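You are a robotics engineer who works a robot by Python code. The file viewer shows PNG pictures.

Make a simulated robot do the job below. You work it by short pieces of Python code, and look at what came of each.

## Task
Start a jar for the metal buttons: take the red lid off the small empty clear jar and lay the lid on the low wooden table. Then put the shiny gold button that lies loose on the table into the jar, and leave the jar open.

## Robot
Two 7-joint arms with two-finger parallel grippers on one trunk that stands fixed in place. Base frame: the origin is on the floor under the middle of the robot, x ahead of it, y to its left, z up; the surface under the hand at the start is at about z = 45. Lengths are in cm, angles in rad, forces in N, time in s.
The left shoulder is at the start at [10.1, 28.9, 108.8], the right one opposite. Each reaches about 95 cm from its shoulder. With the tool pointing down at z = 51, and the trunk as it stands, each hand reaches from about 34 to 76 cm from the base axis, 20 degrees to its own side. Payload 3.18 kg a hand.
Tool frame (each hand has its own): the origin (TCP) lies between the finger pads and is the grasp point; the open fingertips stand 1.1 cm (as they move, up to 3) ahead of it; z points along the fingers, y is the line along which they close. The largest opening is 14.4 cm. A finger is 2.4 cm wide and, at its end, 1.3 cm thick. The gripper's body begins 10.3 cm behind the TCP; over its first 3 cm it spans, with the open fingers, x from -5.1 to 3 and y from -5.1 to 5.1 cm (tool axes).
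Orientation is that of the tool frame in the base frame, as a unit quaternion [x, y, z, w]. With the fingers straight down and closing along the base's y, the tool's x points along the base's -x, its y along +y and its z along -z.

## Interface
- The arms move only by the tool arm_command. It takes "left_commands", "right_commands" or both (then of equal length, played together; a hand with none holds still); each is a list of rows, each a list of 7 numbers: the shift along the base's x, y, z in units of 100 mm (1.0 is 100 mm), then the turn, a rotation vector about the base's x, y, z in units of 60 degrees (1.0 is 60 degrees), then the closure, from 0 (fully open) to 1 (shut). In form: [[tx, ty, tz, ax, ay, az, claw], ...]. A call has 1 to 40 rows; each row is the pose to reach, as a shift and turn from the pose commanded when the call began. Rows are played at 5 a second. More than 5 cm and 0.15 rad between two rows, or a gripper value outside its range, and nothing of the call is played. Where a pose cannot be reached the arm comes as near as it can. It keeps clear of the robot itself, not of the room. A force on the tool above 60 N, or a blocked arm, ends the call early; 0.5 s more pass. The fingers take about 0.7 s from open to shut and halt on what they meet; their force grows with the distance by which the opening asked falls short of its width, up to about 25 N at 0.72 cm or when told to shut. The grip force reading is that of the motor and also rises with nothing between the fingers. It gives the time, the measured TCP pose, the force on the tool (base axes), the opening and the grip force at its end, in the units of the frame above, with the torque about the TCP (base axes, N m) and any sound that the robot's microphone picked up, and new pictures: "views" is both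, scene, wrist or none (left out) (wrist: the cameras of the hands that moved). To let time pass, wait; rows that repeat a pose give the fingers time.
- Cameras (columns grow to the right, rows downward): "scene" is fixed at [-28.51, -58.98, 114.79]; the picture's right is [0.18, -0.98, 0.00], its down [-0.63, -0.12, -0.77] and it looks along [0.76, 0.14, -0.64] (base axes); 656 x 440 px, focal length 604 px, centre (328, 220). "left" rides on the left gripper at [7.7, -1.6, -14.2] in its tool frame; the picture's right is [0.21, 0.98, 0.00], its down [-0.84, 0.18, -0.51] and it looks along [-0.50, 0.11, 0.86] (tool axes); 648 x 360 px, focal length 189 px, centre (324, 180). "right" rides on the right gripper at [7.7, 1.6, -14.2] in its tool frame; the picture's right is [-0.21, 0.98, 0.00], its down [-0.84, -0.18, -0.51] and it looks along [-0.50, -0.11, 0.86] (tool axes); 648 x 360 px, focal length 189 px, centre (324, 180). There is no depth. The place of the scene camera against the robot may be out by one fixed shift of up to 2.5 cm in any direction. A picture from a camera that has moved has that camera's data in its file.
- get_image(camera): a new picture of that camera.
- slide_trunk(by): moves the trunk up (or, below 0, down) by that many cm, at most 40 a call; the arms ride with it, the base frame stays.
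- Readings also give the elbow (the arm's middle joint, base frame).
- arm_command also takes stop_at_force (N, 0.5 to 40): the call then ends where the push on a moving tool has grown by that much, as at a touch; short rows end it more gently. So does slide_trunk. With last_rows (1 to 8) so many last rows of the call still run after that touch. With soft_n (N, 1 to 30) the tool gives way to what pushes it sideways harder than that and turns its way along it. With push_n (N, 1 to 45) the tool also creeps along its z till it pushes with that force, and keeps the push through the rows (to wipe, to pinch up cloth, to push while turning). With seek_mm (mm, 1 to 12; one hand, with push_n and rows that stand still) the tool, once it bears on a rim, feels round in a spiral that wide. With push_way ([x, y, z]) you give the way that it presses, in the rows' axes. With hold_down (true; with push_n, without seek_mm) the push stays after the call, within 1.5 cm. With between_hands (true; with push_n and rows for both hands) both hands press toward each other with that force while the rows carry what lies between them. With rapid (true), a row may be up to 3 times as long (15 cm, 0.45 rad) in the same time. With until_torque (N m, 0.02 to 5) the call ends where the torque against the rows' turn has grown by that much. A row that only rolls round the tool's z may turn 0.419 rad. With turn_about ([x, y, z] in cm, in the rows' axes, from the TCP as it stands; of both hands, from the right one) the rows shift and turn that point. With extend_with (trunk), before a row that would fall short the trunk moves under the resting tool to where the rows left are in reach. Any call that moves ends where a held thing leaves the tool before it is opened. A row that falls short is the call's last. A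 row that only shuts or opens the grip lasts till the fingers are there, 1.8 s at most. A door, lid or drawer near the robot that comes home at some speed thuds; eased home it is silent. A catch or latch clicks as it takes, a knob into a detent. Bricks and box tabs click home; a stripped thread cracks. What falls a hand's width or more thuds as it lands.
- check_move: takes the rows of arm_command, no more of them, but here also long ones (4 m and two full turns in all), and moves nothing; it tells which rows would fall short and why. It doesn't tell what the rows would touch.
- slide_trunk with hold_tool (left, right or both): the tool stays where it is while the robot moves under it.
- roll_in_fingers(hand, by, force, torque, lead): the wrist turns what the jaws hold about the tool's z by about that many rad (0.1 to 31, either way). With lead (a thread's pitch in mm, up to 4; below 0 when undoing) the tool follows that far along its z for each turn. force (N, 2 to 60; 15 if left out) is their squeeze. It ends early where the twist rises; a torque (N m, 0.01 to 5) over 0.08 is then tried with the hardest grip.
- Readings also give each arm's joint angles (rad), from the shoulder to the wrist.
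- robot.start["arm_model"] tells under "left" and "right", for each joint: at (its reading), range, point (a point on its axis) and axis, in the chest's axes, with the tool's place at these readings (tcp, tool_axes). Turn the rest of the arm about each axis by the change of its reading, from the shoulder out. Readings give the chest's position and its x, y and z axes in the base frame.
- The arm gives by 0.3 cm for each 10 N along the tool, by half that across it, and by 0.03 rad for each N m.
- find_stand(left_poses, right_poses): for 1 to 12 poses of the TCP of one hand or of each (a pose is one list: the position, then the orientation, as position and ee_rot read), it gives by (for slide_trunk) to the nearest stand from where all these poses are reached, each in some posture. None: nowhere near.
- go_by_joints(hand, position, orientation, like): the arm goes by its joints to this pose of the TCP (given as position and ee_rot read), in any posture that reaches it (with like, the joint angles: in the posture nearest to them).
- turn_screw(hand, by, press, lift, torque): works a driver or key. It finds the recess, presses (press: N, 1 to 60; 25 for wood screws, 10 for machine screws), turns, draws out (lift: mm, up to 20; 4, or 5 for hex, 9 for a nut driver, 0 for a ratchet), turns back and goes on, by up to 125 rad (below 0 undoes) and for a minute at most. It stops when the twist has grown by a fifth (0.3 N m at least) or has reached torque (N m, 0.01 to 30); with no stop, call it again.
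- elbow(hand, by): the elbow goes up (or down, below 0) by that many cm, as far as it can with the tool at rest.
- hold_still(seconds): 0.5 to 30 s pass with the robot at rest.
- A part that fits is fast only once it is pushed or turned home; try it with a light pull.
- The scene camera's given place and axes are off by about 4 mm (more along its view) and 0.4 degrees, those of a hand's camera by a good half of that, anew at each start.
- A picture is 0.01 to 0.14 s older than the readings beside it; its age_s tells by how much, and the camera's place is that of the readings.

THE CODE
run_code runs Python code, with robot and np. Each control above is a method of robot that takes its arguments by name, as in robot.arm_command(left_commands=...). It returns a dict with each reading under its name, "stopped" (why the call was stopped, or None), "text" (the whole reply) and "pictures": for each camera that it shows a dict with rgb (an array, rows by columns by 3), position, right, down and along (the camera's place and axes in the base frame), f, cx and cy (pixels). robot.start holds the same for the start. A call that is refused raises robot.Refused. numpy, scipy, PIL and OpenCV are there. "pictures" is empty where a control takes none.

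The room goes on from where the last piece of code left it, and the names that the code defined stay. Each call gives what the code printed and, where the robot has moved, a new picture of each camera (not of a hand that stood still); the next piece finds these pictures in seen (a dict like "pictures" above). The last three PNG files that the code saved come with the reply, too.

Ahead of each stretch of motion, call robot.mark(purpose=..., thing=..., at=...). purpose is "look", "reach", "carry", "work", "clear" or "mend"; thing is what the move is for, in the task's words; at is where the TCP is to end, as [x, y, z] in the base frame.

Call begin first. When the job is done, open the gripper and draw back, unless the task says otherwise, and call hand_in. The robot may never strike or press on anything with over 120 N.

Request:
begin()

```text
The code runs in /workdir/runs/start0.
t: 0.0
left_position: [49.21, -4.66, 94.72]
left_ee_rot: [-0.001, 1.0, 0.0, 0.0]
left_wrist_force: [0.0, -0.4, 0.2]
left_wrist_torque: [0.02, -0.01, 0.03]
left_gripper_width: 14.4
left_finger_force: 0.1
left_joint angles: [2.117, 0.086, -1.595, 1.627, -1.881, 1.888, -2.208]
left_elbow: [45.13, 28.92, 119.4]
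right_position: [38.69, -57.78, 79.3]
right_ee_rot: [0.0, 1.0, 0.0, 0.001]
right_wrist_force: [-0.3, 0.7, -0.4]
right_wrist_torque: [0.03, -0.02, 0.02]
right_gripper_width: 14.37
right_finger_force: 0.0
right_joint angles: [0.29, 2.07, -0.581, 2.079, 2.11, -1.045, 0.536]
right_elbow: [12.29, -61.59, 124.51]
trunk travel left (down, up): [-17.2, 19.8]
chest position: [8.16, 0.09, 109.11]
chest axes: [[0.9687, 0.0, -0.2481], [0.0, 1.0, 0.0], [0.2481, 0.0, 0.9687]]
at 0 s; pictures: scene, right, left
```

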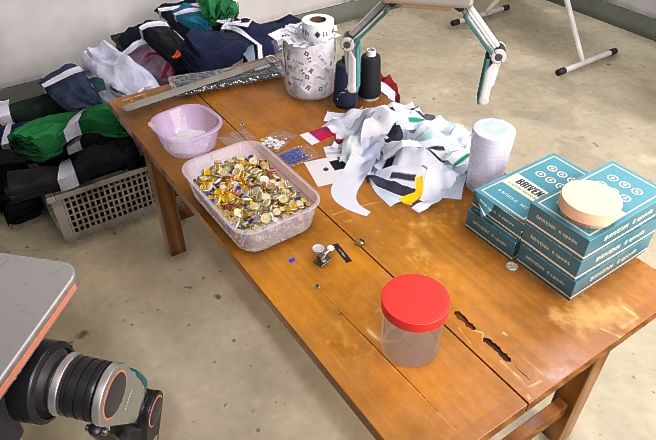

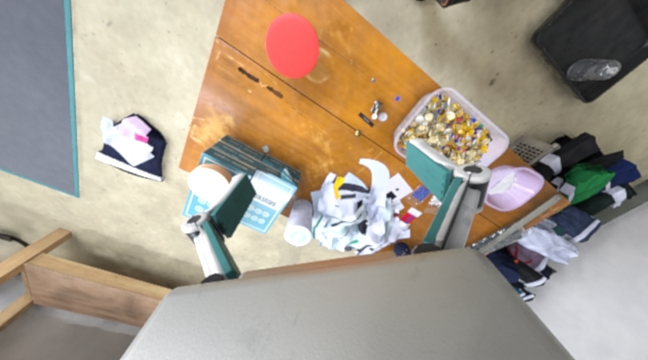

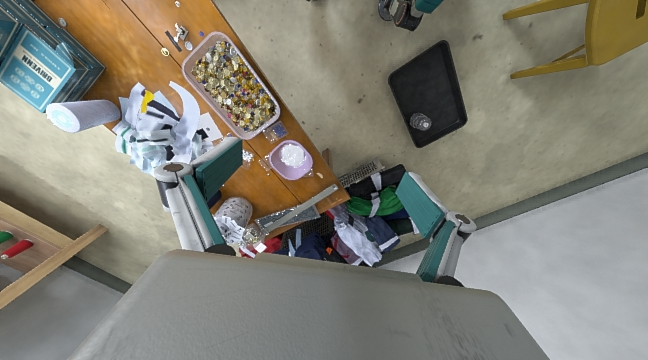

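```python
from PIL import Image
import json
P=robot.start['pictures']
for k,v in P.items():
    print(k,{a:(np.round(b,4).tolist() if a!='rgb' and not isinstance(b,str) else None) for a,b in v.items()})
print(robot.start.keys())
print(robot.start['arm_model'])
def crop(pic,box,s,name):
    im=Image.fromarray(np.asarray(pic['rgb']).astype(np.uint8)).crop(box)
    im=im.resize((im.width*s,im.height*s),Image.BICUBIC); im.save(name)
crop(P['scene'],(270,210,540,400),4,'a.png')
crop(P['right'],(230,0,430,170),5,'b.png')
crop(P['left'],(40,0,240,120),5,'c.png')
```

```text
scene {'position': [-28.51, -58.98, 114.79], 'right': [0.1822, -0.9833, 0.0], 'down': [-0.6292, -0.1166, -0.7684], 'along': [0.7555, 0.14, -0.64], 'f': 604.4, 'cx': 328.0, 'cy': 220.0, 'age_s': 0.047, 'rgb': None}
right {'position': [30.97, -56.12, 93.52], 'right': [0.2074, 0.9783, -0.001], 'down': [0.8433, -0.1782, 0.507], 'along': [0.4958, -0.106, -0.862], 'f': 188.8, 'cx': 324.0, 'cy': 180.0, 'age_s': 0.052, 'rgb': None}
left {'position': [41.63, -6.21, 108.87], 'right': [-0.2117, 0.9773, -0.0014], 'down': [0.842, 0.1831, 0.5076], 'along': [0.4963, 0.1063, -0.8617], 'f': 188.8, 'cx': 324.0, 'cy': 180.0, 'age_s': 0.04, 'rgb': None}
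dict_keys(['stopped', 'text', 't', 'left_position', 'left_ee_rot', 'left_wrist_force', 'left_wrist_torque', 'left_gripper_width', 'left_finger_force', 'left_joint angles', 'left_elbow', 'right_position', 'right_ee_rot', 'right_wrist_force', 'right_wrist_torque', 'right_gripper_width', 'right_finger_force', 'right_joint angles', 'right_elbow', 'trunk travel left (down, up)', 'chest position', 'chest axes', 'pictures', 'arm_model'])
{'left': {'at': [2.11708, 0.08622, -1.5961, 1.62717, -1.88094, 1.88827, -2.20854], 'range': [[-1.15192, 2.96706], [-0.40143, 2.56563], [-2.56563, 2.56563], [0.03491, 2.51327], [-2.86234, 2.86234], [-2.86234, 2.86234], [-3.00197, 3.00197]], 'point': [[2.0, 21.56, 0.0], [2.0, 28.86, 0.0], [11.3, 29.8, 5.65], [33.26, 28.88, 18.91], [36.35, 18.23, 20.47], [37.23, -4.6, 20.33], [38.59, -4.61, 15.0]], 'axis': [[0.0, -1.0, 0.0], [-0.5195, 0.0, 0.8545], [-0.8513, -0.0861, -0.5175], [0.5174, 0.0252, -0.8554], [-0.0386, 0.9992, 0.0061], [0.5489, 0.5177, 0.6562], [-0.2476, 0.0006, 0.9689]], 'slides': [False, False, False, False, False, False, False], 'tcp': [43.44, -4.62, -3.99], 'tool_axes': [[-0.9689, -0.0026, -0.2476], [-0.0024, 1.0, -0.0012], [0.2476, -0.0006, -0.9689]]}, 'right': {'at': [0.28938, 2.07083, -0.58207, 2.07921, 2.10993, -1.04563, 0.53617], 'range': [[-1.15192, 2.96706], [-0.40143, 2.56563], [-2.56563, 2.56563], [0.03491, 2.51327], [-2.86234, 2.86234], [-2.86234, 2.86234], [-3.00197, 3.00197]], 'point': [[2.0, -21.56, 0.0], [2.0, -28.86, 0.0], [0.51, -38.44, 5.02], [-0.04, -61.63, 16.02], [10.54, -62.31, 12.43], [30.79, -57.81, 2.85], [32.15, -57.81, -2.48]], 'axis': [[0.0, -1.0, 0.0], [-0.9584, 0.0, -0.2853], [-0.1368, -0.8776, 0.4595], [0.3177, 0.4005, 0.8595], [0.8862, 0.197, -0.4193], [0.5526, -0.7445, -0.3746], [0.2482, -0.0001, -0.9687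]], 'slides': [False, False, False, False, False, False, False], 'tcp': [37.02, -57.81, -21.46], 'tool_axes': [[-0.9687, 0.0001, -0.2482], [0.0001, 1.0, -0.0001], [0.2482, -0.0001, -0.9687]]}}
at 0 s; pictures: a.png, b.png, c.png
```

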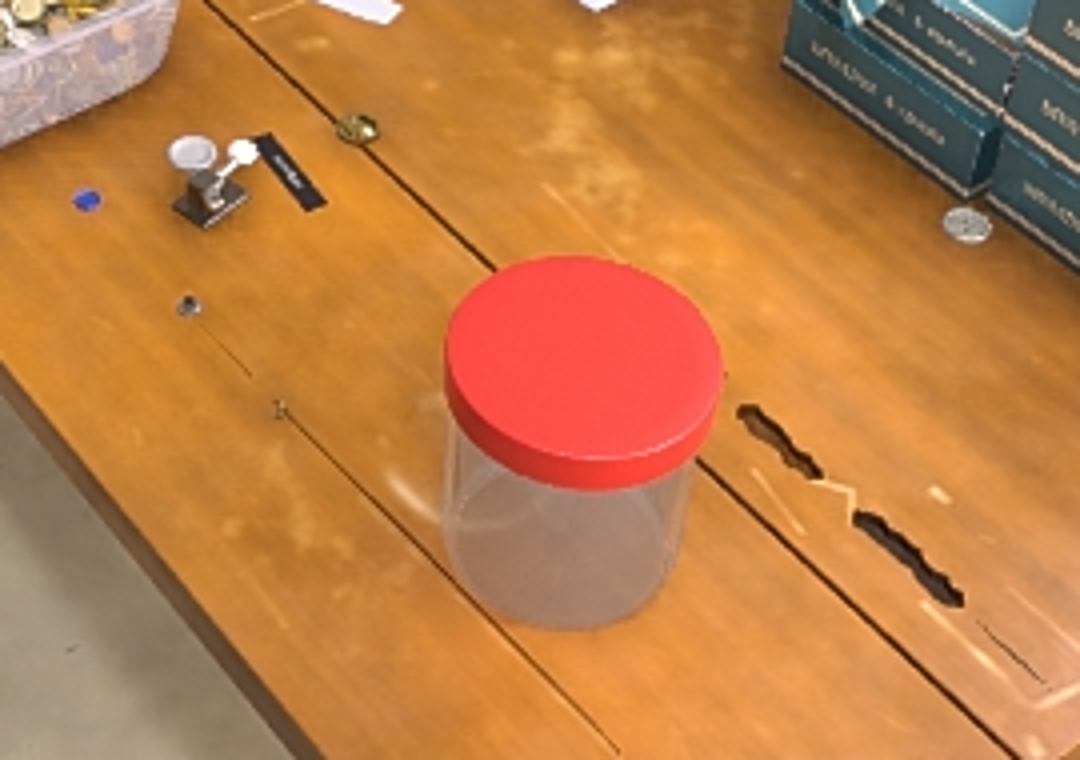

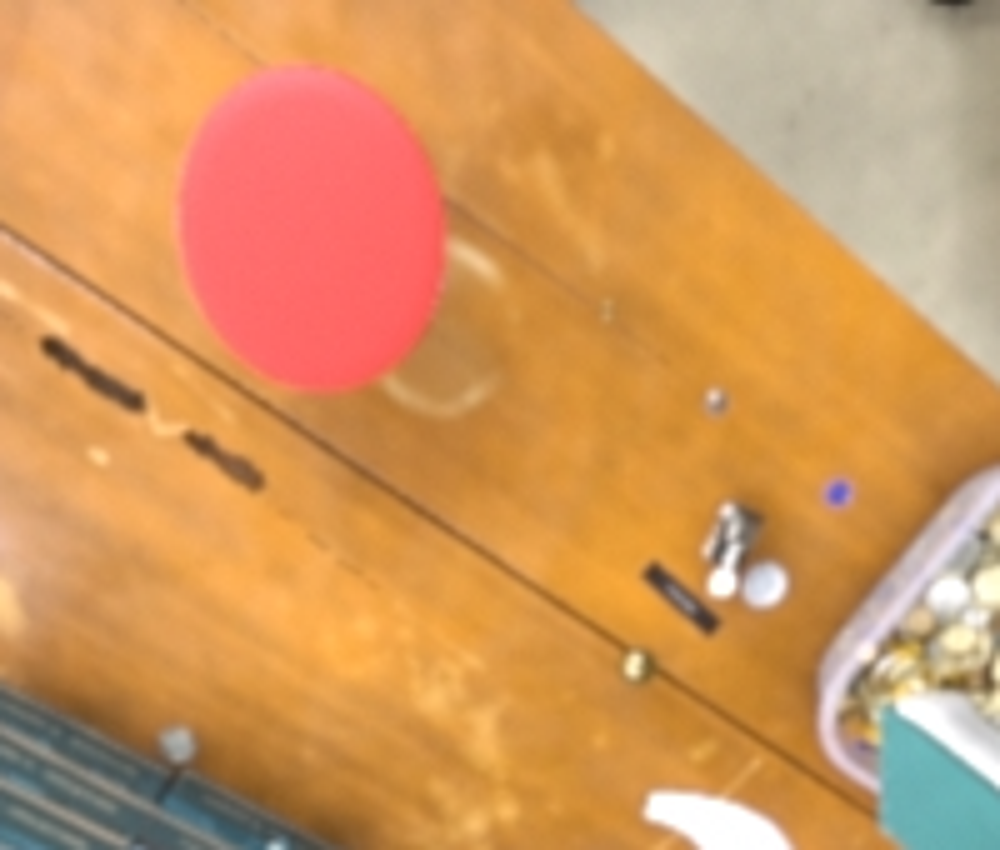

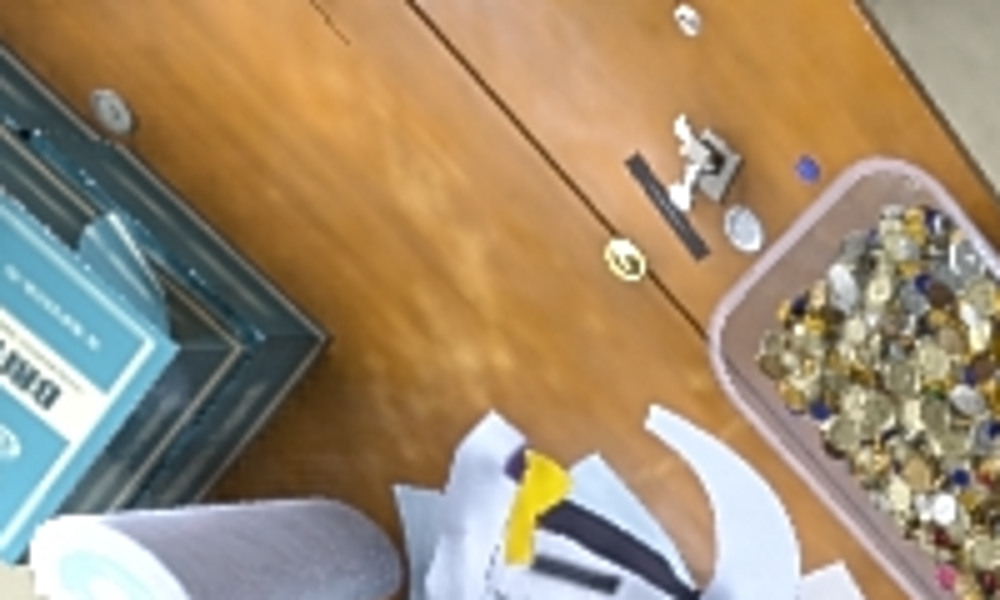

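```python
from scipy.spatial.transform import Rotation as R
from scipy.optimize import least_squares
import cv2
def ray(p,u,v):
    d=np.array(p['along'])+np.array(p['right'])*(u-p['cx'])/p['f']+np.array(p['down'])*(v-p['cy'])/p['f']
    return np.array(p['position'],float),d/np.linalg.norm(d)
def onz(p,u,v,z):
    o,d=ray(p,u,v); return o+d*(z-o[2])/d[2]
def proj(p,X):
    X=np.atleast_2d(X)-np.array(p['position'])
    a=X@np.array(p['along'])
    return np.stack([p['cx']+p['f']*(X@np.array(p['right']))/a,p['cy']+p['f']*(X@np.array(p['down']))/a],1)
def tri(obs):
    A=np.zeros((3,3));b=np.zeros(3);rs=[ray(*o) for o in obs]
    for o,d in rs:
        M=np.eye(3)-np.outer(d,d);A+=M;b+=M@o
    X=np.linalg.solve(A,b)
    return X,[round(float(np.linalg.norm(np.cross(X-o,d))),2) for o,d in rs]
S,Rr,L=P['scene'],P['right'],P['left']
pts={'gold':((358,129),(636,664),(626,260)),'blue':((87,200),(838,493),(808,168)),'silver':((966,225),(177,745),(113,111)),'stud':((189,306),(715,400),(686,19)),'white':((192,152),(765,584),(743,228))}
for k,(s,r,l) in pts.items():
    s=(270+s[0]/4,210+s[1]/4);r=(230+r[0]/5,r[1]/5);l=(40+l[0]/5,l[1]/5)
    print(k,tri([(Rr,*r),(L,*l)]),tri([(S,*s),(Rr,*r),(L,*l)]))
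    print('   ',onz(S,*s,45.3).round(2),onz(Rr,*r,45.3).round(2),onz(L,*l,45.3).round(2))
def redmask(p):
    a=np.asarray(p['rgb']).astype(int)
    m=((a[...,0]>130)&(a[...,0]>1.7*a[...,1])&(abs(a[...,1]-a[...,2])<22)).astype(np.uint8)
    m=cv2.morphologyEx(m,cv2.MORPH_CLOSE,np.ones((3,3)))
    cs,_=cv2.findContours(m,cv2.RETR_EXTERNAL,cv2.CHAIN_APPROX_NONE)
    return max(cs,key=cv2.contourArea)[:,0,:]+0.5
for z in (55,56,57,58,59):
  for nm,p in (('r',Rr),):
    c=redmask(p); X=np.array([onz(p,u,v,z) for u,v in c])[:,:2]
    f=least_squares(lambda q:np.linalg.norm(X-q[:2],axis=1)-q[2],[*X.mean(0),4])
    print(z,f.x,np.std(f.fun))
  top=[(446,350),(470,295),(520,263),(570,255),(640,268),(700,312),(722,365),(705,415),(660,447),(600,458),(520,440),(465,397)]
  X=np.array([onz(S,270+u/4,210+v/4,z) for u,v in top])[:,:2]
  f=least_squares(lambda q:np.linalg.norm(X-q[:2],axis=1)-q[2],[*X.mean(0),4]);print('  scene',f.x,np.std(f.fun))
crop(S,(370,265,470,375),9,'a.png')
crop(S,(300,225,380,325),10,'b.png')
```

```text
gold (array([ 46.95667197, -50.72668919,  44.89702438]), [0.18, 0.18]) (array([ 46.92033441, -50.41828646,  46.11243892]), [0.54, 0.64, 0.39])
    [ 48.63 -50.2   45.3 ] [ 46.64 -50.73  45.3 ] [ 47.09 -50.53  45.3 ]
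blue (array([ 40.59473158, -40.30278066,  44.94231035]), [0.05, 0.05]) (array([ 40.6867726 , -40.15506936,  46.0551114 ]), [0.53, 0.58, 0.38])
    [ 42.19 -39.74  45.3 ] [ 40.47 -40.41  45.3 ] [ 40.65 -40.13  45.3 ]
silver (array([ 45.89093347, -75.51311806,  45.31714573]), [0.02, 0.02]) (array([ 45.87932346, -75.17394933,  46.10248649]), [0.44, 0.21, 0.36])
    [ 47.33 -75.63  45.3 ] [ 45.92 -75.53  45.3 ] [ 45.87 -75.51  45.3 ]
stud (array([ 35.52000398, -45.72253847,  44.87410868]), [0.12, 0.12]) (array([ 35.67620441, -45.4637791 ,  46.03892853]), [0.48, 0.6, 0.37])
    [ 37.   -45.11  45.3 ] [ 35.36 -45.79  45.3 ] [ 35.68 -45.49  45.3 ]
white (array([ 44.09473106, -43.98015225,  45.14906756]), [0.08, 0.08]) (array([ 44.12912875, -43.80869272,  46.23397891]), [0.52, 0.55, 0.38])
    [ 45.89 -43.46  45.3 ] [ 43.97 -44.    45.3 ] [ 44.17 -43.92  45.3 ]
55 [ 26.89186658 -60.68937634   4.32474998] 0.04714380668084815
  scene [ 28.16613827 -60.45890396   4.56981759] 0.03270623898164034
56 [ 26.99773713 -60.57075287   4.21247714] 0.04591992800273668
  scene [ 27.21821824 -60.43416899   4.49338646] 0.03215922043369653
57 [ 27.10360767 -60.45212939   4.10020429] 0.044696049324625446
  scene [ 26.27029822 -60.40943402   4.41695532] 0.03161220188574954
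58 [ 27.20947822 -60.33350591   3.98793145] 0.04347217064651415
  scene [ 25.3223782  -60.38469905   4.34052419] 0.03106518333780549
59 [ 27.31534876 -60.21488243   3.8756586 ] 0.04224829196840268
  scene [ 24.37445817 -60.35996408   4.26409305] 0.030518164789860313
at 0 s; pictures: a.png, b.png
```

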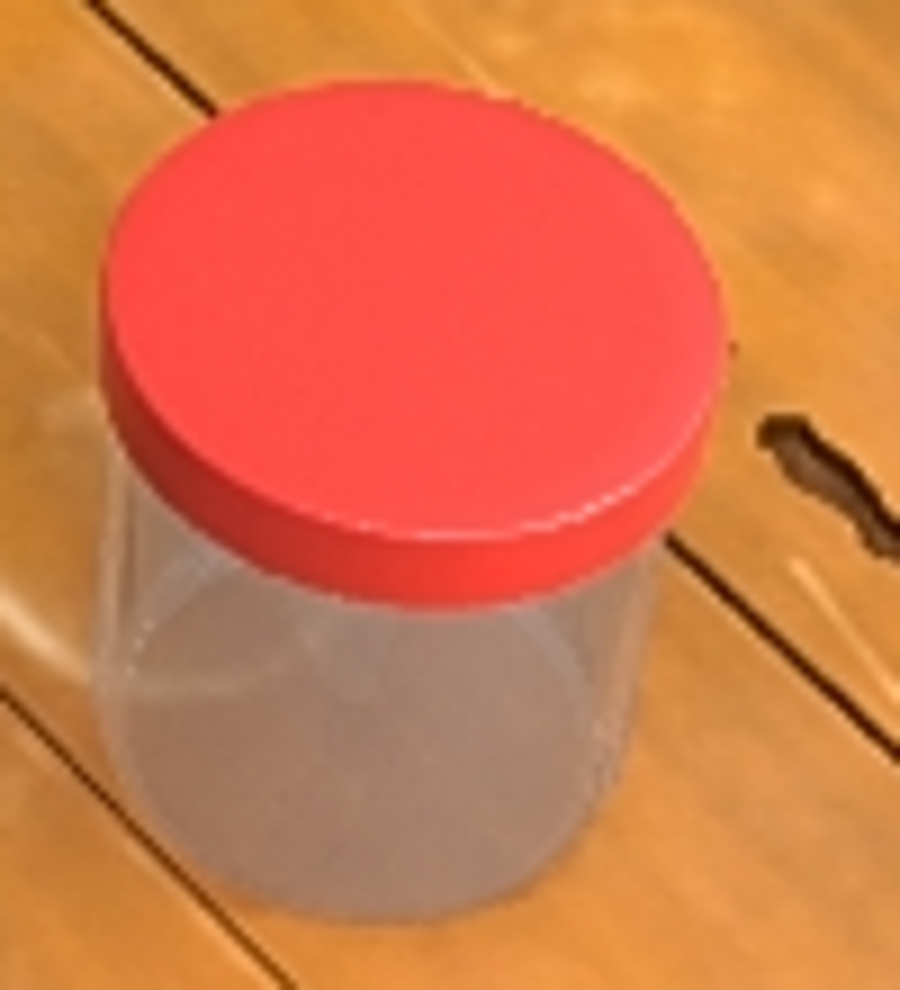

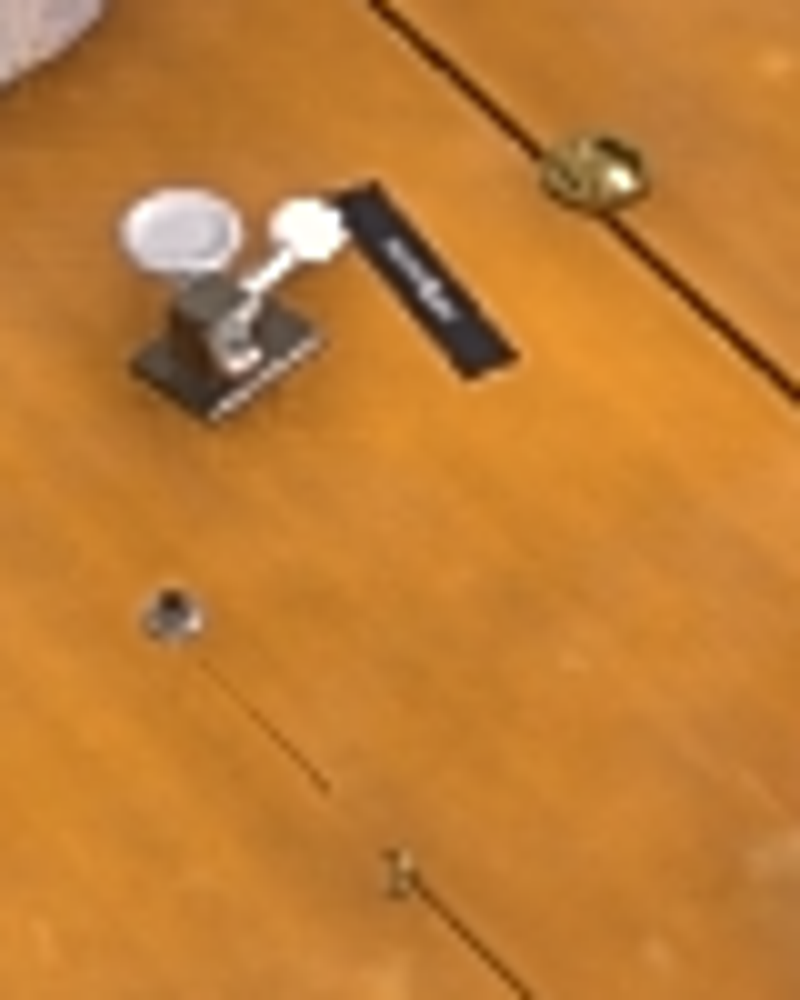

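```python
obs=[]
for k,(s,r,l) in pts.items():
    s=(270+s[0]/4,210+s[1]/4);r=(230+r[0]/5,r[1]/5);l=(40+l[0]/5,l[1]/5)
    obs.append((s,tri([(Rr,*r),(L,*l)])[0]))
def shifted(p,d):
    q=dict(p);q['position']=np.array(p['position'])+d;return q
f=least_squares(lambda d:np.concatenate([proj(shifted(S,d),X)[0]-s for s,X in obs]),[0,0,0]);print(f.x,f.fun.round(1))
dS=f.x;S2=shifted(S,dS)
def circ(p,uv,z):
    X=np.array([onz(p,u,v,z) for u,v in uv])[:,:2]
    f=least_squares(lambda q:np.linalg.norm(X-q[:2],axis=1)-q[2],[*X.mean(0),4]);return f.x.round(2),round(np.std(f.fun),3)
for z in (53,54,54.5,55,55.5):
    print(z,circ(S2,[(270+u/4,210+v/4) for u,v in top],z),circ(Rr,redmask(Rr),z))
low=[(110,400),(150,485),(220,555),(320,598),(430,612),(540,598),(640,555),(700,480)]
for z in (52,52.5,53,53.5,54): print('low',z,circ(S2,[(370+u/9,265+v/9) for u,v in low],z))
bot=[(100,720),(140,820),(230,895),(380,925),(500,900),(590,830),(630,740)]
for z in (45,45.5): print('bot',z,circ(S2,[(370+u/9,265+v/9) for u,v in bot],z))
print(robot.find_stand(right_poses=[[27,-60.6,54,0,1,0,0],[47,-50.7,46,0,1,0,0]])['text'])
# can the left hand reach the jar from the side?
def frame(z,y):
    z=np.array(z,float);z/=np.linalg.norm(z);y=np.array(y,float);y-=z*(y@z);y/=np.linalg.norm(y)
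    return R.from_matrix(np.stack([np.cross(y,z),y,z],1))
for el in (15,30,45):
    e=np.radians(el);h=np.array([0.15,-1,0]);h/=np.linalg.norm(h)
    z=h*np.cos(e)+np.array([0,0,-np.sin(e)])
    for sg in (1,-1):
        q=frame(z,sg*np.cross([0,0,1],h))
        print(el,q.as_matrix()[:,0].round(2),robot.find_stand(left_poses=[[27,-60,49,*q.as_quat()]])['text'])
```

```text
[-0.23905803 -0.2692458  -1.57144723] [ 0.5  0.7 -0.5  0.5 -0.2 -2.2  0.5  0.9 -0.5  0.1]
53 (array([ 28.33, -60.74,   4.6 ]), np.float64(0.033)) (array([ 26.68, -60.93,   4.55]), np.float64(0.05))
54 (array([ 27.39, -60.71,   4.53]), np.float64(0.032)) (array([ 26.79, -60.81,   4.44]), np.float64(0.048))
54.5 (array([ 26.91, -60.7 ,   4.49]), np.float64(0.032)) (array([ 26.84, -60.75,   4.38]), np.float64(0.048))
55 (array([ 26.44, -60.69,   4.45]), np.float64(0.032)) (array([ 26.89, -60.69,   4.32]), np.float64(0.047))
55.5 (array([ 25.96, -60.68,   4.41]), np.float64(0.032)) (array([ 26.94, -60.63,   4.27]), np.float64(0.047))
low 52 (array([ 27.64, -60.77,   4.54]), np.float64(0.045))
low 52.5 (array([ 27.18, -60.75,   4.5 ]), np.float64(0.045))
low 53 (array([ 26.72, -60.74,   4.46]), np.float64(0.044))
low 53.5 (array([ 26.26, -60.73,   4.43]), np.float64(0.044))
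low 54 (array([ 25.79, -60.72,   4.39]), np.float64(0.043))
bot 45 (array([ 27.  , -60.69,   4.16]), np.float64(0.073))
bot 45.5 (array([ 26.59, -60.67,   4.13]), np.float64(0.072))
by: 0.0
15 [-0.04  0.26 -0.97] by: None
15 [ 0.04 -0.26  0.97] by: None
30 [-0.07  0.49 -0.87] by: None
30 [ 0.07 -0.49  0.87] by: None
45 [-0.1   0.7  -0.71] by: None
45 [ 0.1  -0.7   0.71] by: None
at 0 s; pictures: scene
```

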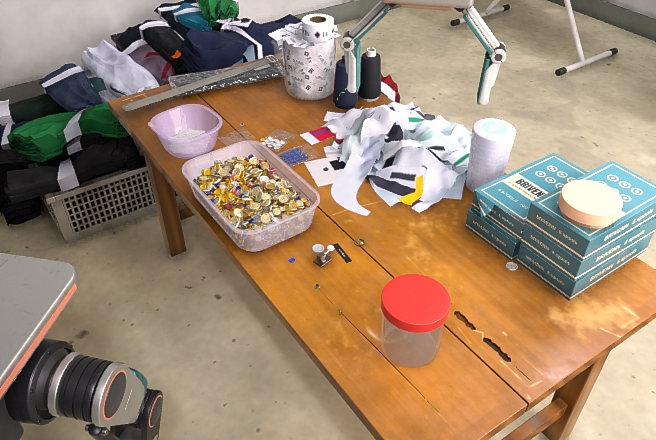

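```python
def topview(p,x0,x1,y0,y1,z,s,name,step=5):
    xs=x1-(np.arange(int((x1-x0)*s))+.5)/s; ys=y1-(np.arange(int((y1-y0)*s))+.5)/s
    Xg,Yg=np.meshgrid(xs,ys,indexing='ij')
    uv=proj(p,np.stack([Xg.ravel(),Yg.ravel(),np.full(Xg.size,z)],1)).reshape(*Xg.shape,2).astype(np.float32)-0.5
    im=cv2.remap(np.asarray(p['rgb']).astype(np.uint8),uv[...,0],uv[...,1],cv2.INTER_CUBIC)
    for x in np.arange(np.ceil(x0/step)*step,x1,step):
        for y in np.arange(np.ceil(y0/step)*step,y1,step):
            cv2.circle(im,(int((y1-y)*s),int((x1-x)*s)),2,(0,0,255),-1)
        cv2.putText(im,'%g'%x,(0,int((x1-x)*s)),0,0.45,(0,0,0),1)
    for y in np.arange(np.ceil(y0/step)*step,y1,step): cv2.putText(im,'%g'%y,(int((y1-y)*s)-12,12),0,0.45,(0,0,0),1)
    Image.fromarray(im).save(name)
topview(S2,5,70,-95,-25,45,13,'a.png')
topview(Rr,5,70,-95,-25,45,13,'b.png')
p0=np.array(robot.start['right_position'])
rows=[[*((np.array(t)-p0)/10),0,0,0,0.2] for t in ([26.85,-60.73,62],[26.85,-60.73,55.6],[26.85,-60.73,61],[38,-66,60],[38,-66,48],[47,-50.7,55],[47,-50.7,48],[26.85,-60.73,61],[26.85,-60.73,52])]
print(robot.check_move(right_commands=rows)['text'])
```

```text
every row is in reach
at 0 s; pictures: scene, a.png, b.png
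```

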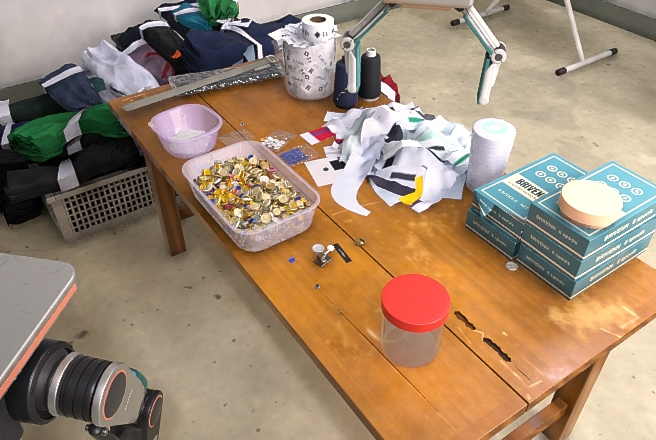

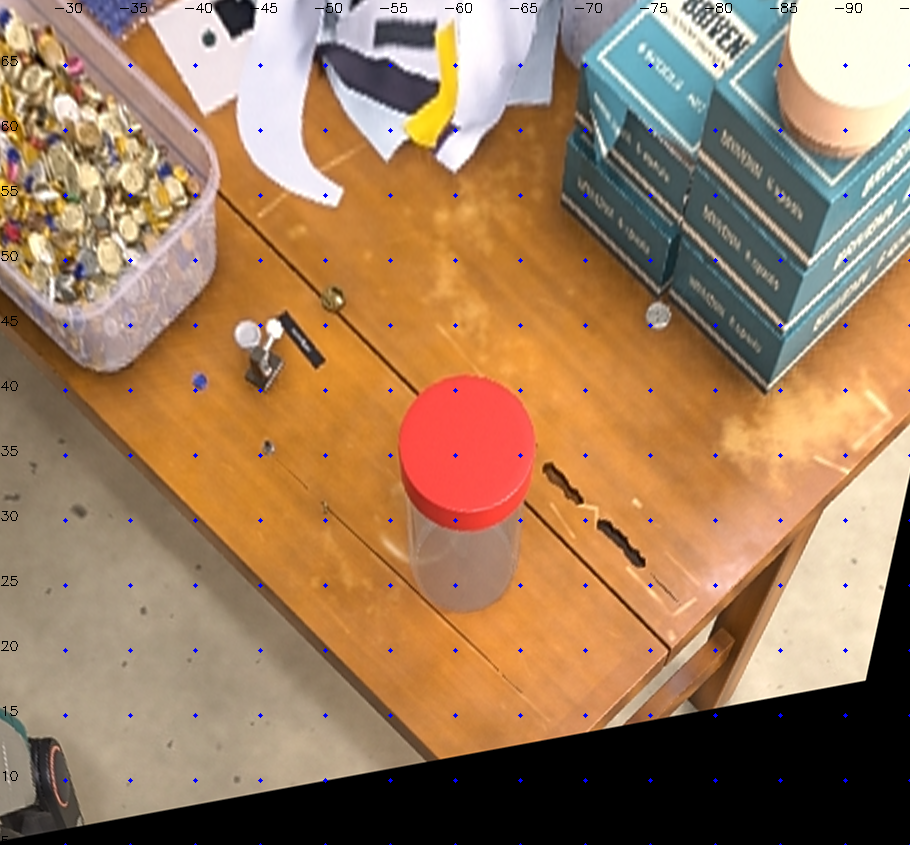

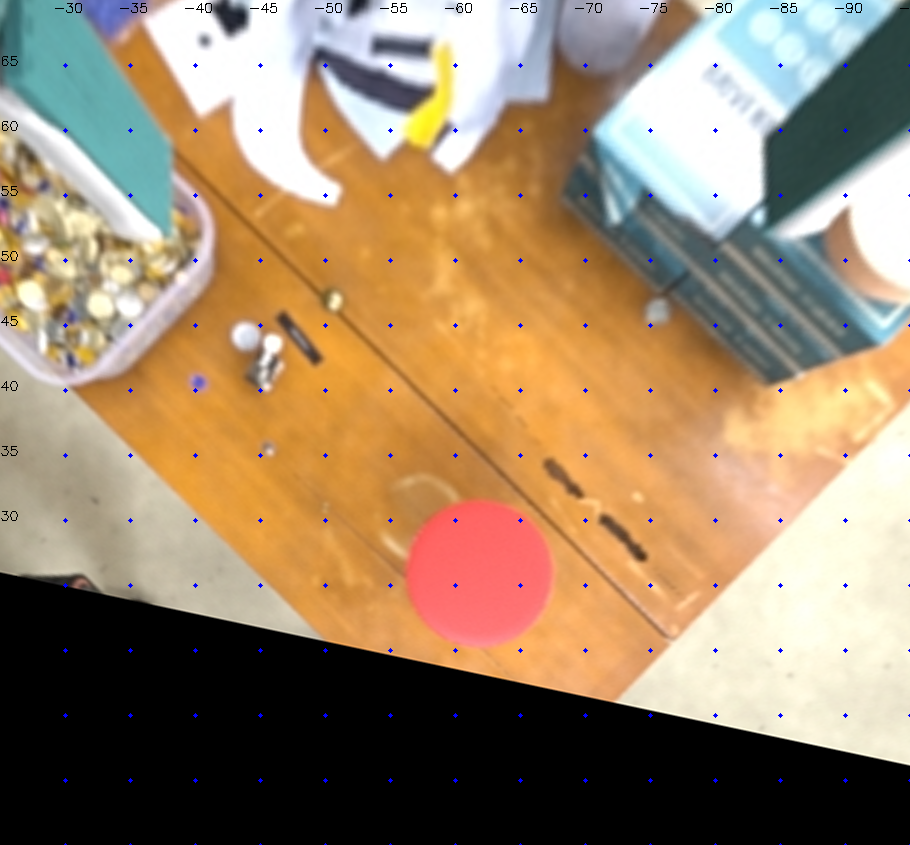

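```python
cur={'p':np.array(robot.start['right_position'],float),'R':R.from_quat(robot.start['right_ee_rot']),'c':0.0}
DOWN=R.from_quat([0,1,0,0])
def plan(way,rot=None,c=None,n=None,speed=3.0,hold=0):
    W=np.vstack([cur['p']]+[np.array(w,float) for w in way])
    # Bezier-like corner rounding by Chaikin
    for _ in range(4):
        if len(W)>2:
            N=[W[0]]
            for i in range(len(W)-1):
                a,b=W[i],W[i+1]
                if i>0:N.append(.75*a+.25*b)
                if i<len(W)-2:N.append(.25*a+.75*b)
            W=np.array(N+[W[-1]])
    d=np.r_[0,np.cumsum(np.linalg.norm(np.diff(W,axis=0),axis=1))]
    rv=np.zeros(3) if rot is None else (rot*cur['R'].inv()).as_rotvec()
    if n is None:n=int(max(2,np.ceil(d[-1]*1.57/speed),np.ceil(np.linalg.norm(rv)*1.57/0.14)))
    c=cur['c'] if c is None else c
    rows=[]
    for i in range(1,n+1):
        s=.5-.5*np.cos(np.pi*i/n)
        p=np.array([np.interp(s*d[-1],d,W[:,k]) for k in range(3)])
        rows.append([*((p-cur['p'])/10),*(rv*s/(np.pi/3)),float(np.clip(cur['c']+(c-cur['c'])*s,0,1))])
    return [[float(x) for x in r] for r in rows+[rows[-1]]*hold]
def go(way,rot=None,c=None,n=None,speed=3.0,hold=0,**kw):
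    rows=plan(way,rot,c,n,speed,hold)
    r=robot.arm_command(right_commands=rows,**kw)
    if r['stopped']:
        cur['p']=np.array(r['right_position'],float)
    else:
        cur['p']=np.array(way[-1],float)
    if rot is not None:cur['R']=rot
    cur['c']=rows[-1][6]
    print({k:r[k] for k in r if k.startswith('right') or k in('stopped','t') or 'sound' in k or 'trunk' in k})
    return r
robot.mark(purpose='reach',thing='red lid',at=[26.85,-60.73,55.6])
r=go([[26.85,-60.73,69],[26.85,-60.73,59.5]],rot=DOWN,c=0.2,speed=3.8)
```

```text
{'stopped': None, 't': 3.0, 'right_position': [26.96, -60.98, 59.47], 'right_ee_rot': [0.0, 1.0, 0.0, 0.002], 'right_wrist_force': [-0.2, 0.4, 0.1], 'right_wrist_torque': [-0.02, -0.01, 0.0], 'right_gripper_width': 11.44, 'right_finger_force': 0.1, 'right_joint angles': [0.286, 1.794, -1.101, 1.986, 1.429, -0.595, 0.6], 'right_elbow': [11.55, -64.95, 114.39], "right joints allow a turn about the tool's z of": [2.443, -6.283], 'trunk travel left (down, up)': [-17.2, 19.8]}
at 3 s; pictures: scene, right
```

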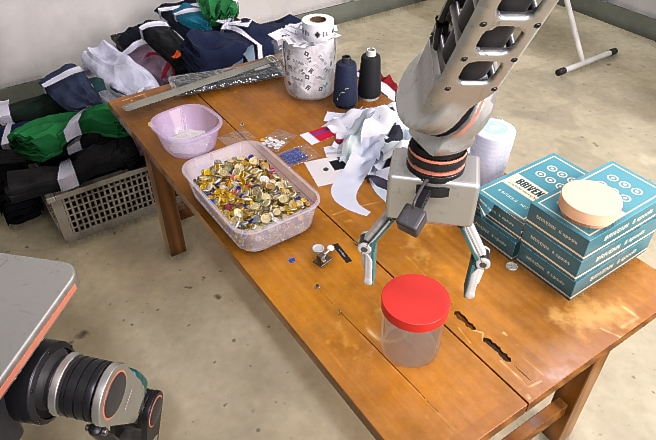

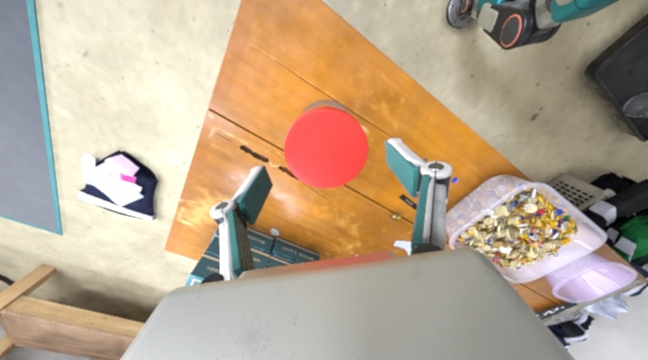

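```python
R1=seen['right'];S1=shifted(seen['scene'],dS)
for z in (54,54.5,55):print(z,circ(R1,redmask(R1),z),circ(Rr,redmask(Rr),z))
crop(R1,(200,80,470,250),4,'a.png');crop(S1,(340,220,510,380),6,'b.png')
tp=np.array(r['right_position'])
for dz in (1.1,2,3):
    X=[tp+[sx*1.2,sy*5.72,-dz] for sy in(-1,1) for sx in (-1,1)]
    print(dz,((proj(R1,X)-[200,80])*4).round().tolist(),((proj(S1,X)-[340,220])*6).round().tolist())
print(r['text'])
```

```text
54 (array([ 27.17, -60.74,   4.56]), np.float64(0.077)) (array([ 26.79, -60.81,   4.44]), np.float64(0.048))
54.5 (array([ 26.97, -60.71,   4.44]), np.float64(0.075)) (array([ 26.84, -60.75,   4.38]), np.float64(0.048))
55 (array([ 26.76, -60.67,   4.32]), np.float64(0.073)) (array([ 26.89, -60.69,   4.32]), np.float64(0.047))
1.1 [[234.0, 359.0], [272.0, 445.0], [746.0, 258.0], [751.0, 357.0]] [[760.0, 420.0], [761.0, 339.0], [212.0, 348.0], [225.0, 271.0]]
2 [[246.0, 341.0], [281.0, 425.0], [734.0, 244.0], [740.0, 340.0]] [[753.0, 450.0], [755.0, 369.0], [209.0, 378.0], [223.0, 300.0]]
3 [[257.0, 324.0], [291.0, 404.0], [723.0, 229.0], [728.0, 322.0]] [[747.0, 483.0], [748.0, 402.0], [207.0, 411.0], [221.0, 333.0]]
t: 3.0
left_position: [49.22, -4.66, 94.72]
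left_ee_rot: [-0.002, 1.0, 0.0, 0.0]
left_wrist_force: [0.2, 0.5, -0.4]
left_wrist_torque: [-0.02, 0.04, -0.01]
left_gripper_width: 14.4
left_finger_force: 0.1
left_joint angles: [2.117, 0.086, -1.597, 1.627, -1.881, 1.888, -2.208]
left_elbow: [45.13, 28.92, 119.4]
right_position: [26.96, -60.98, 59.47]
right_ee_rot: [0.0, 1.0, 0.0, 0.002]
right_wrist_force: [-0.2, 0.4, 0.1]
right_wrist_torque: [-0.02, -0.01, 0.0]
right_gripper_width: 11.44
right_finger_force: 0.1
right_joint angles: [0.286, 1.794, -1.101, 1.986, 1.429, -0.595, 0.6]
right_elbow: [11.55, -64.95, 114.39]
right joints allow a turn about the tool's z of: [2.443, -6.283]
trunk travel left (down, up): [-17.2, 19.8]
chest position: [8.16, 0.09, 109.11]
chest axes: [[0.9687, 0.0, -0.2481], [0.0, 1.0, 0.0], [0.2481, 0.0, 0.9687]]
at 3 s; pictures: a.png, b.png
```

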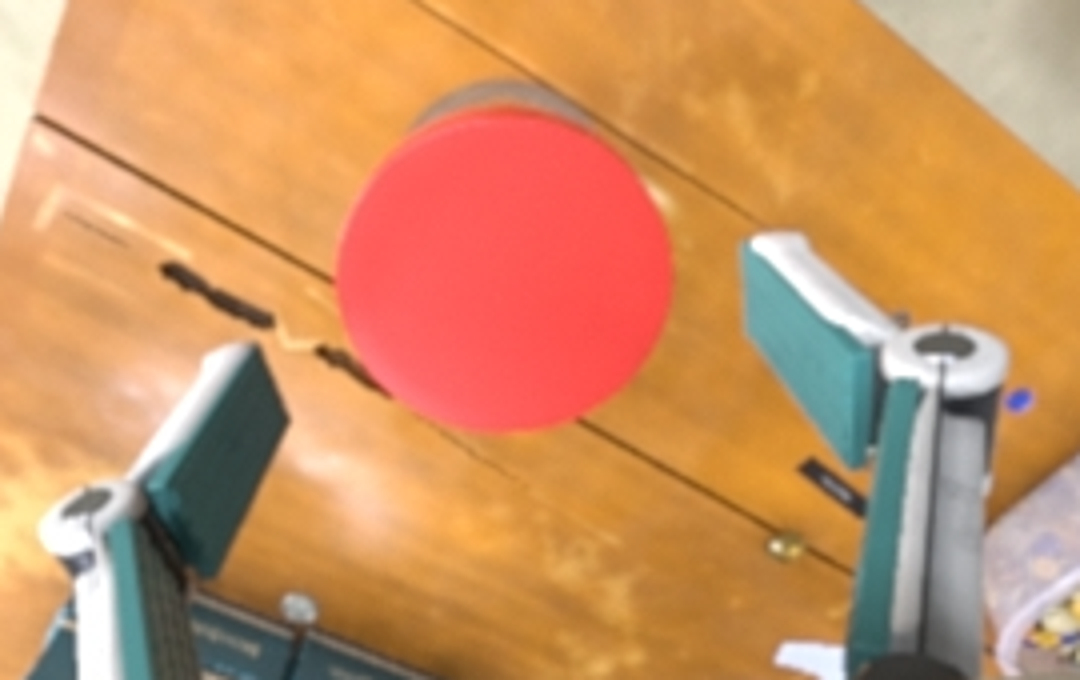

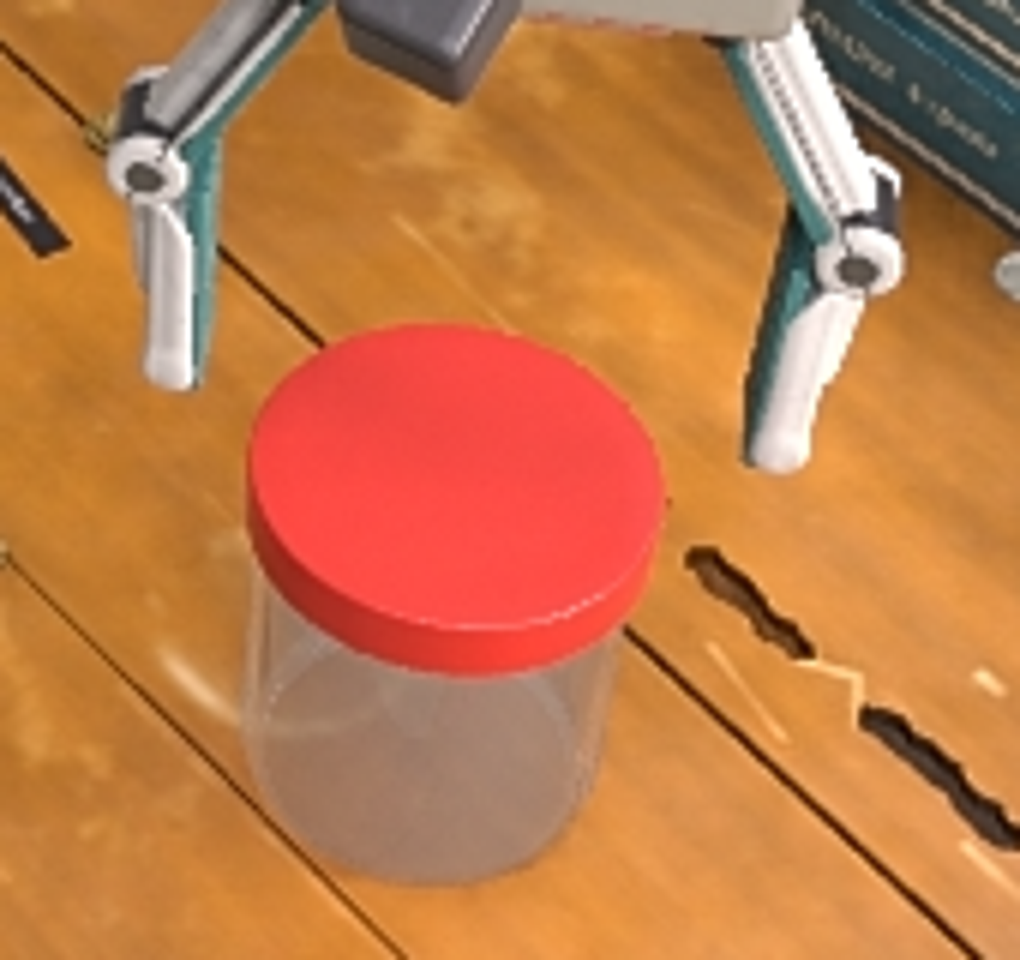

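```python
r=go([[26.88,-60.70,55.6]],c=0.28,speed=2.0)
r=go([cur['p']],c=0.43,n=3,hold=1)
crop(robot.get_image(camera='scene')['pictures']['scene'],(340,220,510,380),6,'b.png')
```

```text
{'stopped': None, 't': 4.4, 'right_position': [26.93, -60.81, 55.6], 'right_ee_rot': [0.0, 1.0, 0.001, 0.001], 'right_wrist_force': [0.4, 0.1, -0.2], 'right_wrist_torque': [0.01, 0.03, 0.02], 'right_gripper_width': 10.22, 'right_finger_force': 0.0, 'right_joint angles': [0.271, 1.691, -1.103, 1.904, 1.368, -0.6, 0.62], 'right_elbow': [11.39, -65.34, 110.33], "right joints allow a turn about the tool's z of": [2.269, -3.665], 'trunk travel left (down, up)': [-17.2, 19.8]}
{'stopped': None, 't': 6.0, 'right_position': [26.92, -60.81, 55.61], 'right_ee_rot': [0.0, 1.0, 0.001, 0.001], 'right_wrist_force': [-0.6, 0.2, 0.4], 'right_mean force': [0.04, 0.16, -0.11], 'right_wrist_torque': [0.02, 0.0, -0.02], 'right_gripper_width': 9.04, 'right_finger_force': 24.3, 'right_joint angles': [0.271, 1.691, -1.103, 1.904, 1.37, -0.6, 0.62], 'right_elbow': [11.39, -65.34, 110.33], "right joints allow a turn about the tool's z of": [2.269, -3.665], 'trunk travel left (down, up)': [-17.2, 19.8]}
at 6 s; pictures: scene, right, b.png
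```

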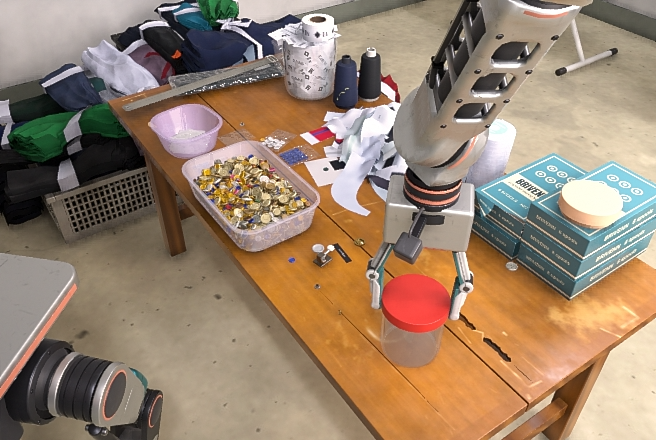

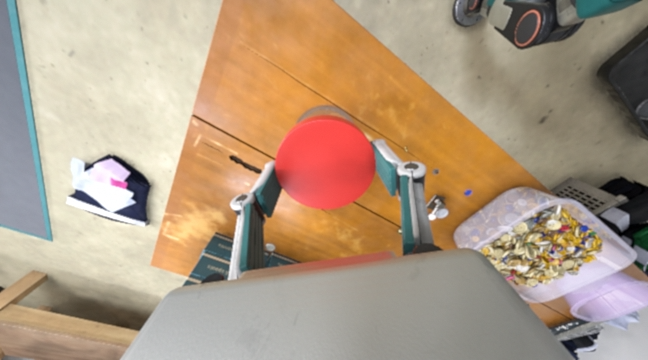

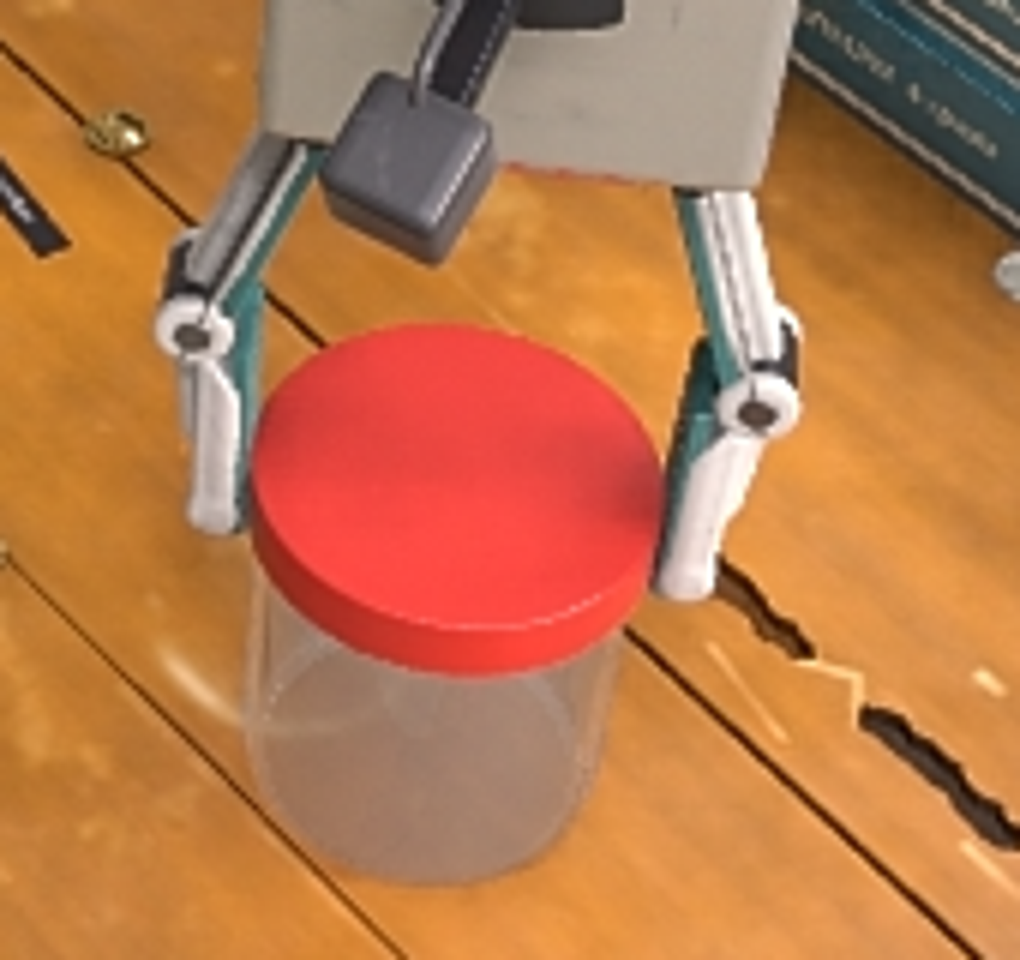

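```python
robot.mark(purpose='work',thing='red lid',at=[26.88,-60.70,57.6])
r=go([[26.88,-60.70,57.6]],n=5)
print(r['text'][-300:])
crop(robot.get_image(camera='scene')['pictures']['scene'],(340,220,510,380),6,'b.png')
```

```text
{'stopped': None, 't': 7.5, 'right_position': [27.04, -60.91, 57.52], 'right_ee_rot': [0.0, 1.0, 0.001, 0.002], 'right_wrist_force': [0.3, 0.5, -0.4], 'right_wrist_torque': [0.04, 0.01, 0.03], 'right_gripper_width': 9.04, 'right_finger_force': 23.7, 'right_joint angles': [0.274, 1.745, -1.096, 1.95, 1.4, -0.6, 0.613], 'right_elbow': [11.52, -64.91, 112.4], "right joints allow a turn about the tool's z of": [2.269, -3.665], 'trunk travel left (down, up)': [-17.2, 19.8]}
4, 1.745, -1.096, 1.95, 1.4, -0.6, 0.613]
right_elbow: [11.52, -64.91, 112.4]
right joints allow a turn about the tool's z of: [2.269, -3.665]
trunk travel left (down, up): [-17.2, 19.8]
chest position: [8.16, 0.09, 109.11]
chest axes: [[0.9687, 0.0, -0.2481], [0.0, 1.0, 0.0], [0.2481, 0.0, 0.9687]]
at 7 s; pictures: scene, right, b.png
```

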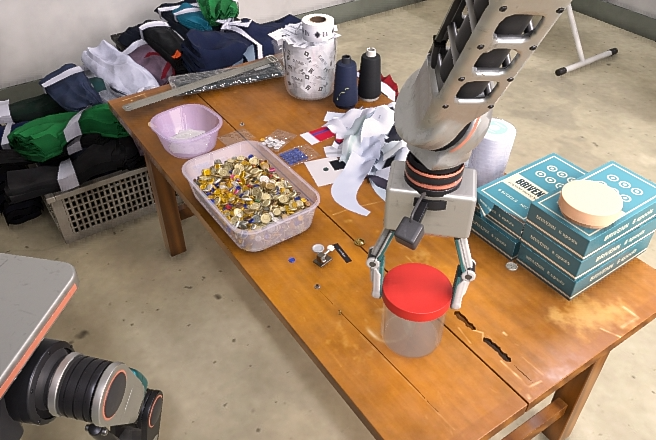

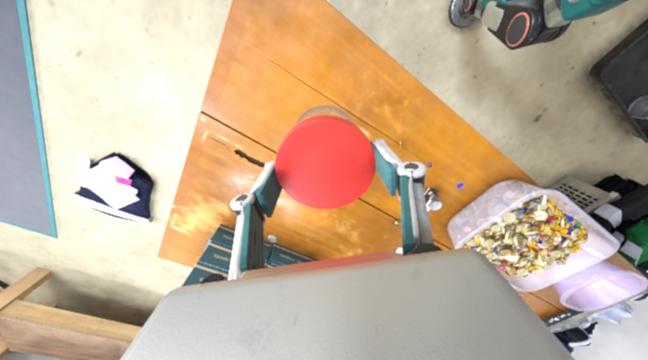

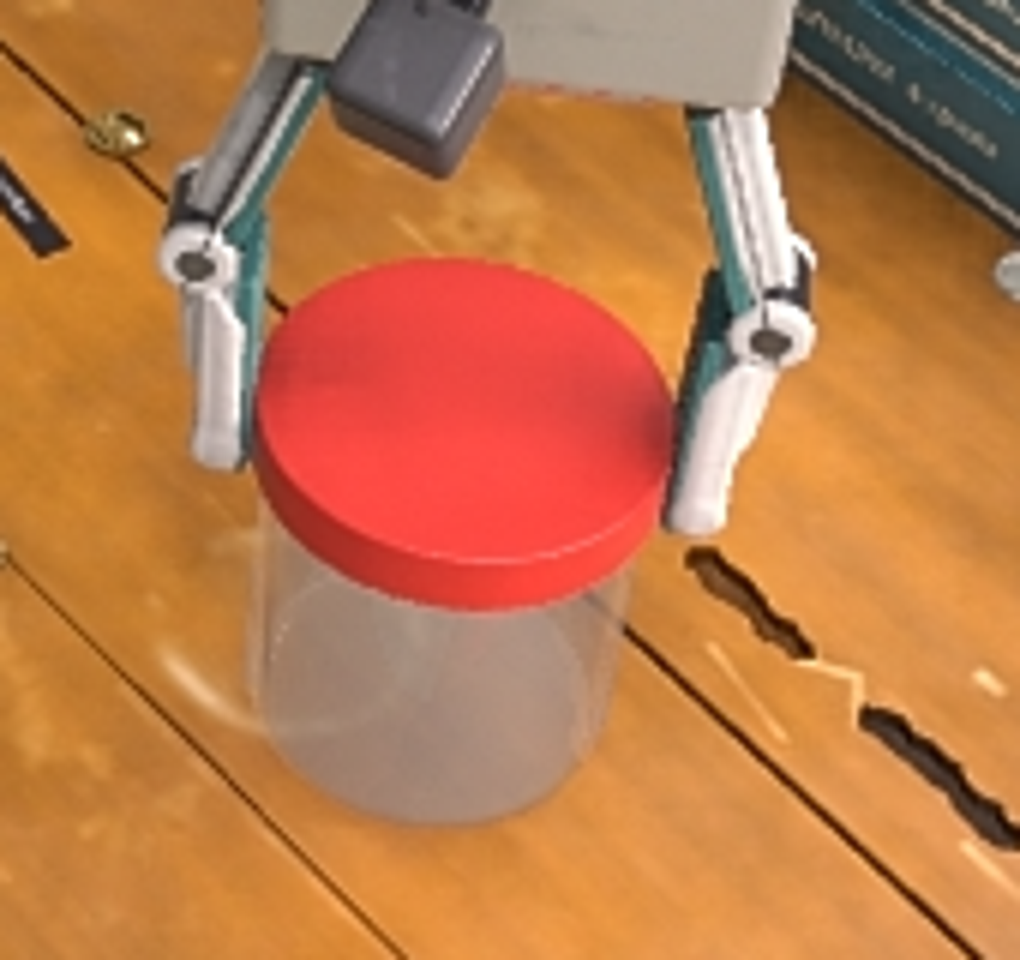

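```python
import time
def side(az,el,sg=1):
    a,e=np.radians(az),np.radians(el);h=np.array([np.sin(a),-np.cos(a),0])
    z=h*np.cos(e)+np.array([0,0,-np.sin(e)])
    return frame(z,-sg*np.cross([0,0,1],h))   # sg=1: camera on top
t0=time.time()
for (x,y) in ((26,-56),(26,-54.5),(26,-53),(26,-51),(27,-48)):
    out=[]
    for az in (-10,10,25):
        for el in (15,27,40):
            out.append(robot.find_stand(left_poses=[[x,y,50,*side(az,el).as_quat()]])['text'][4:])
    print(x,y,out,round(time.time()-t0))
```

```text
26 -56 ['None', 'None', 'None', 'None', 'None', 'None', 'None', 'None', 'None'] 2
26 -54.5 ['None', 'None', 'None', 'None', 'None', 'None', 'None', 'None', 'None'] 5
26 -53 ['None', 'None', 'None', 'None', 'None', 'None', 'None', 'None', 'None'] 7
26 -51 ['None', 'None', 'None', 'None', 'None', 'None', 'None', 'None', 'None'] 9
27 -48 ['None', 'None', 'None', 'None', 'None', 'None', 'None', 'None', 'None'] 12
at 7 s; pictures: scene
```

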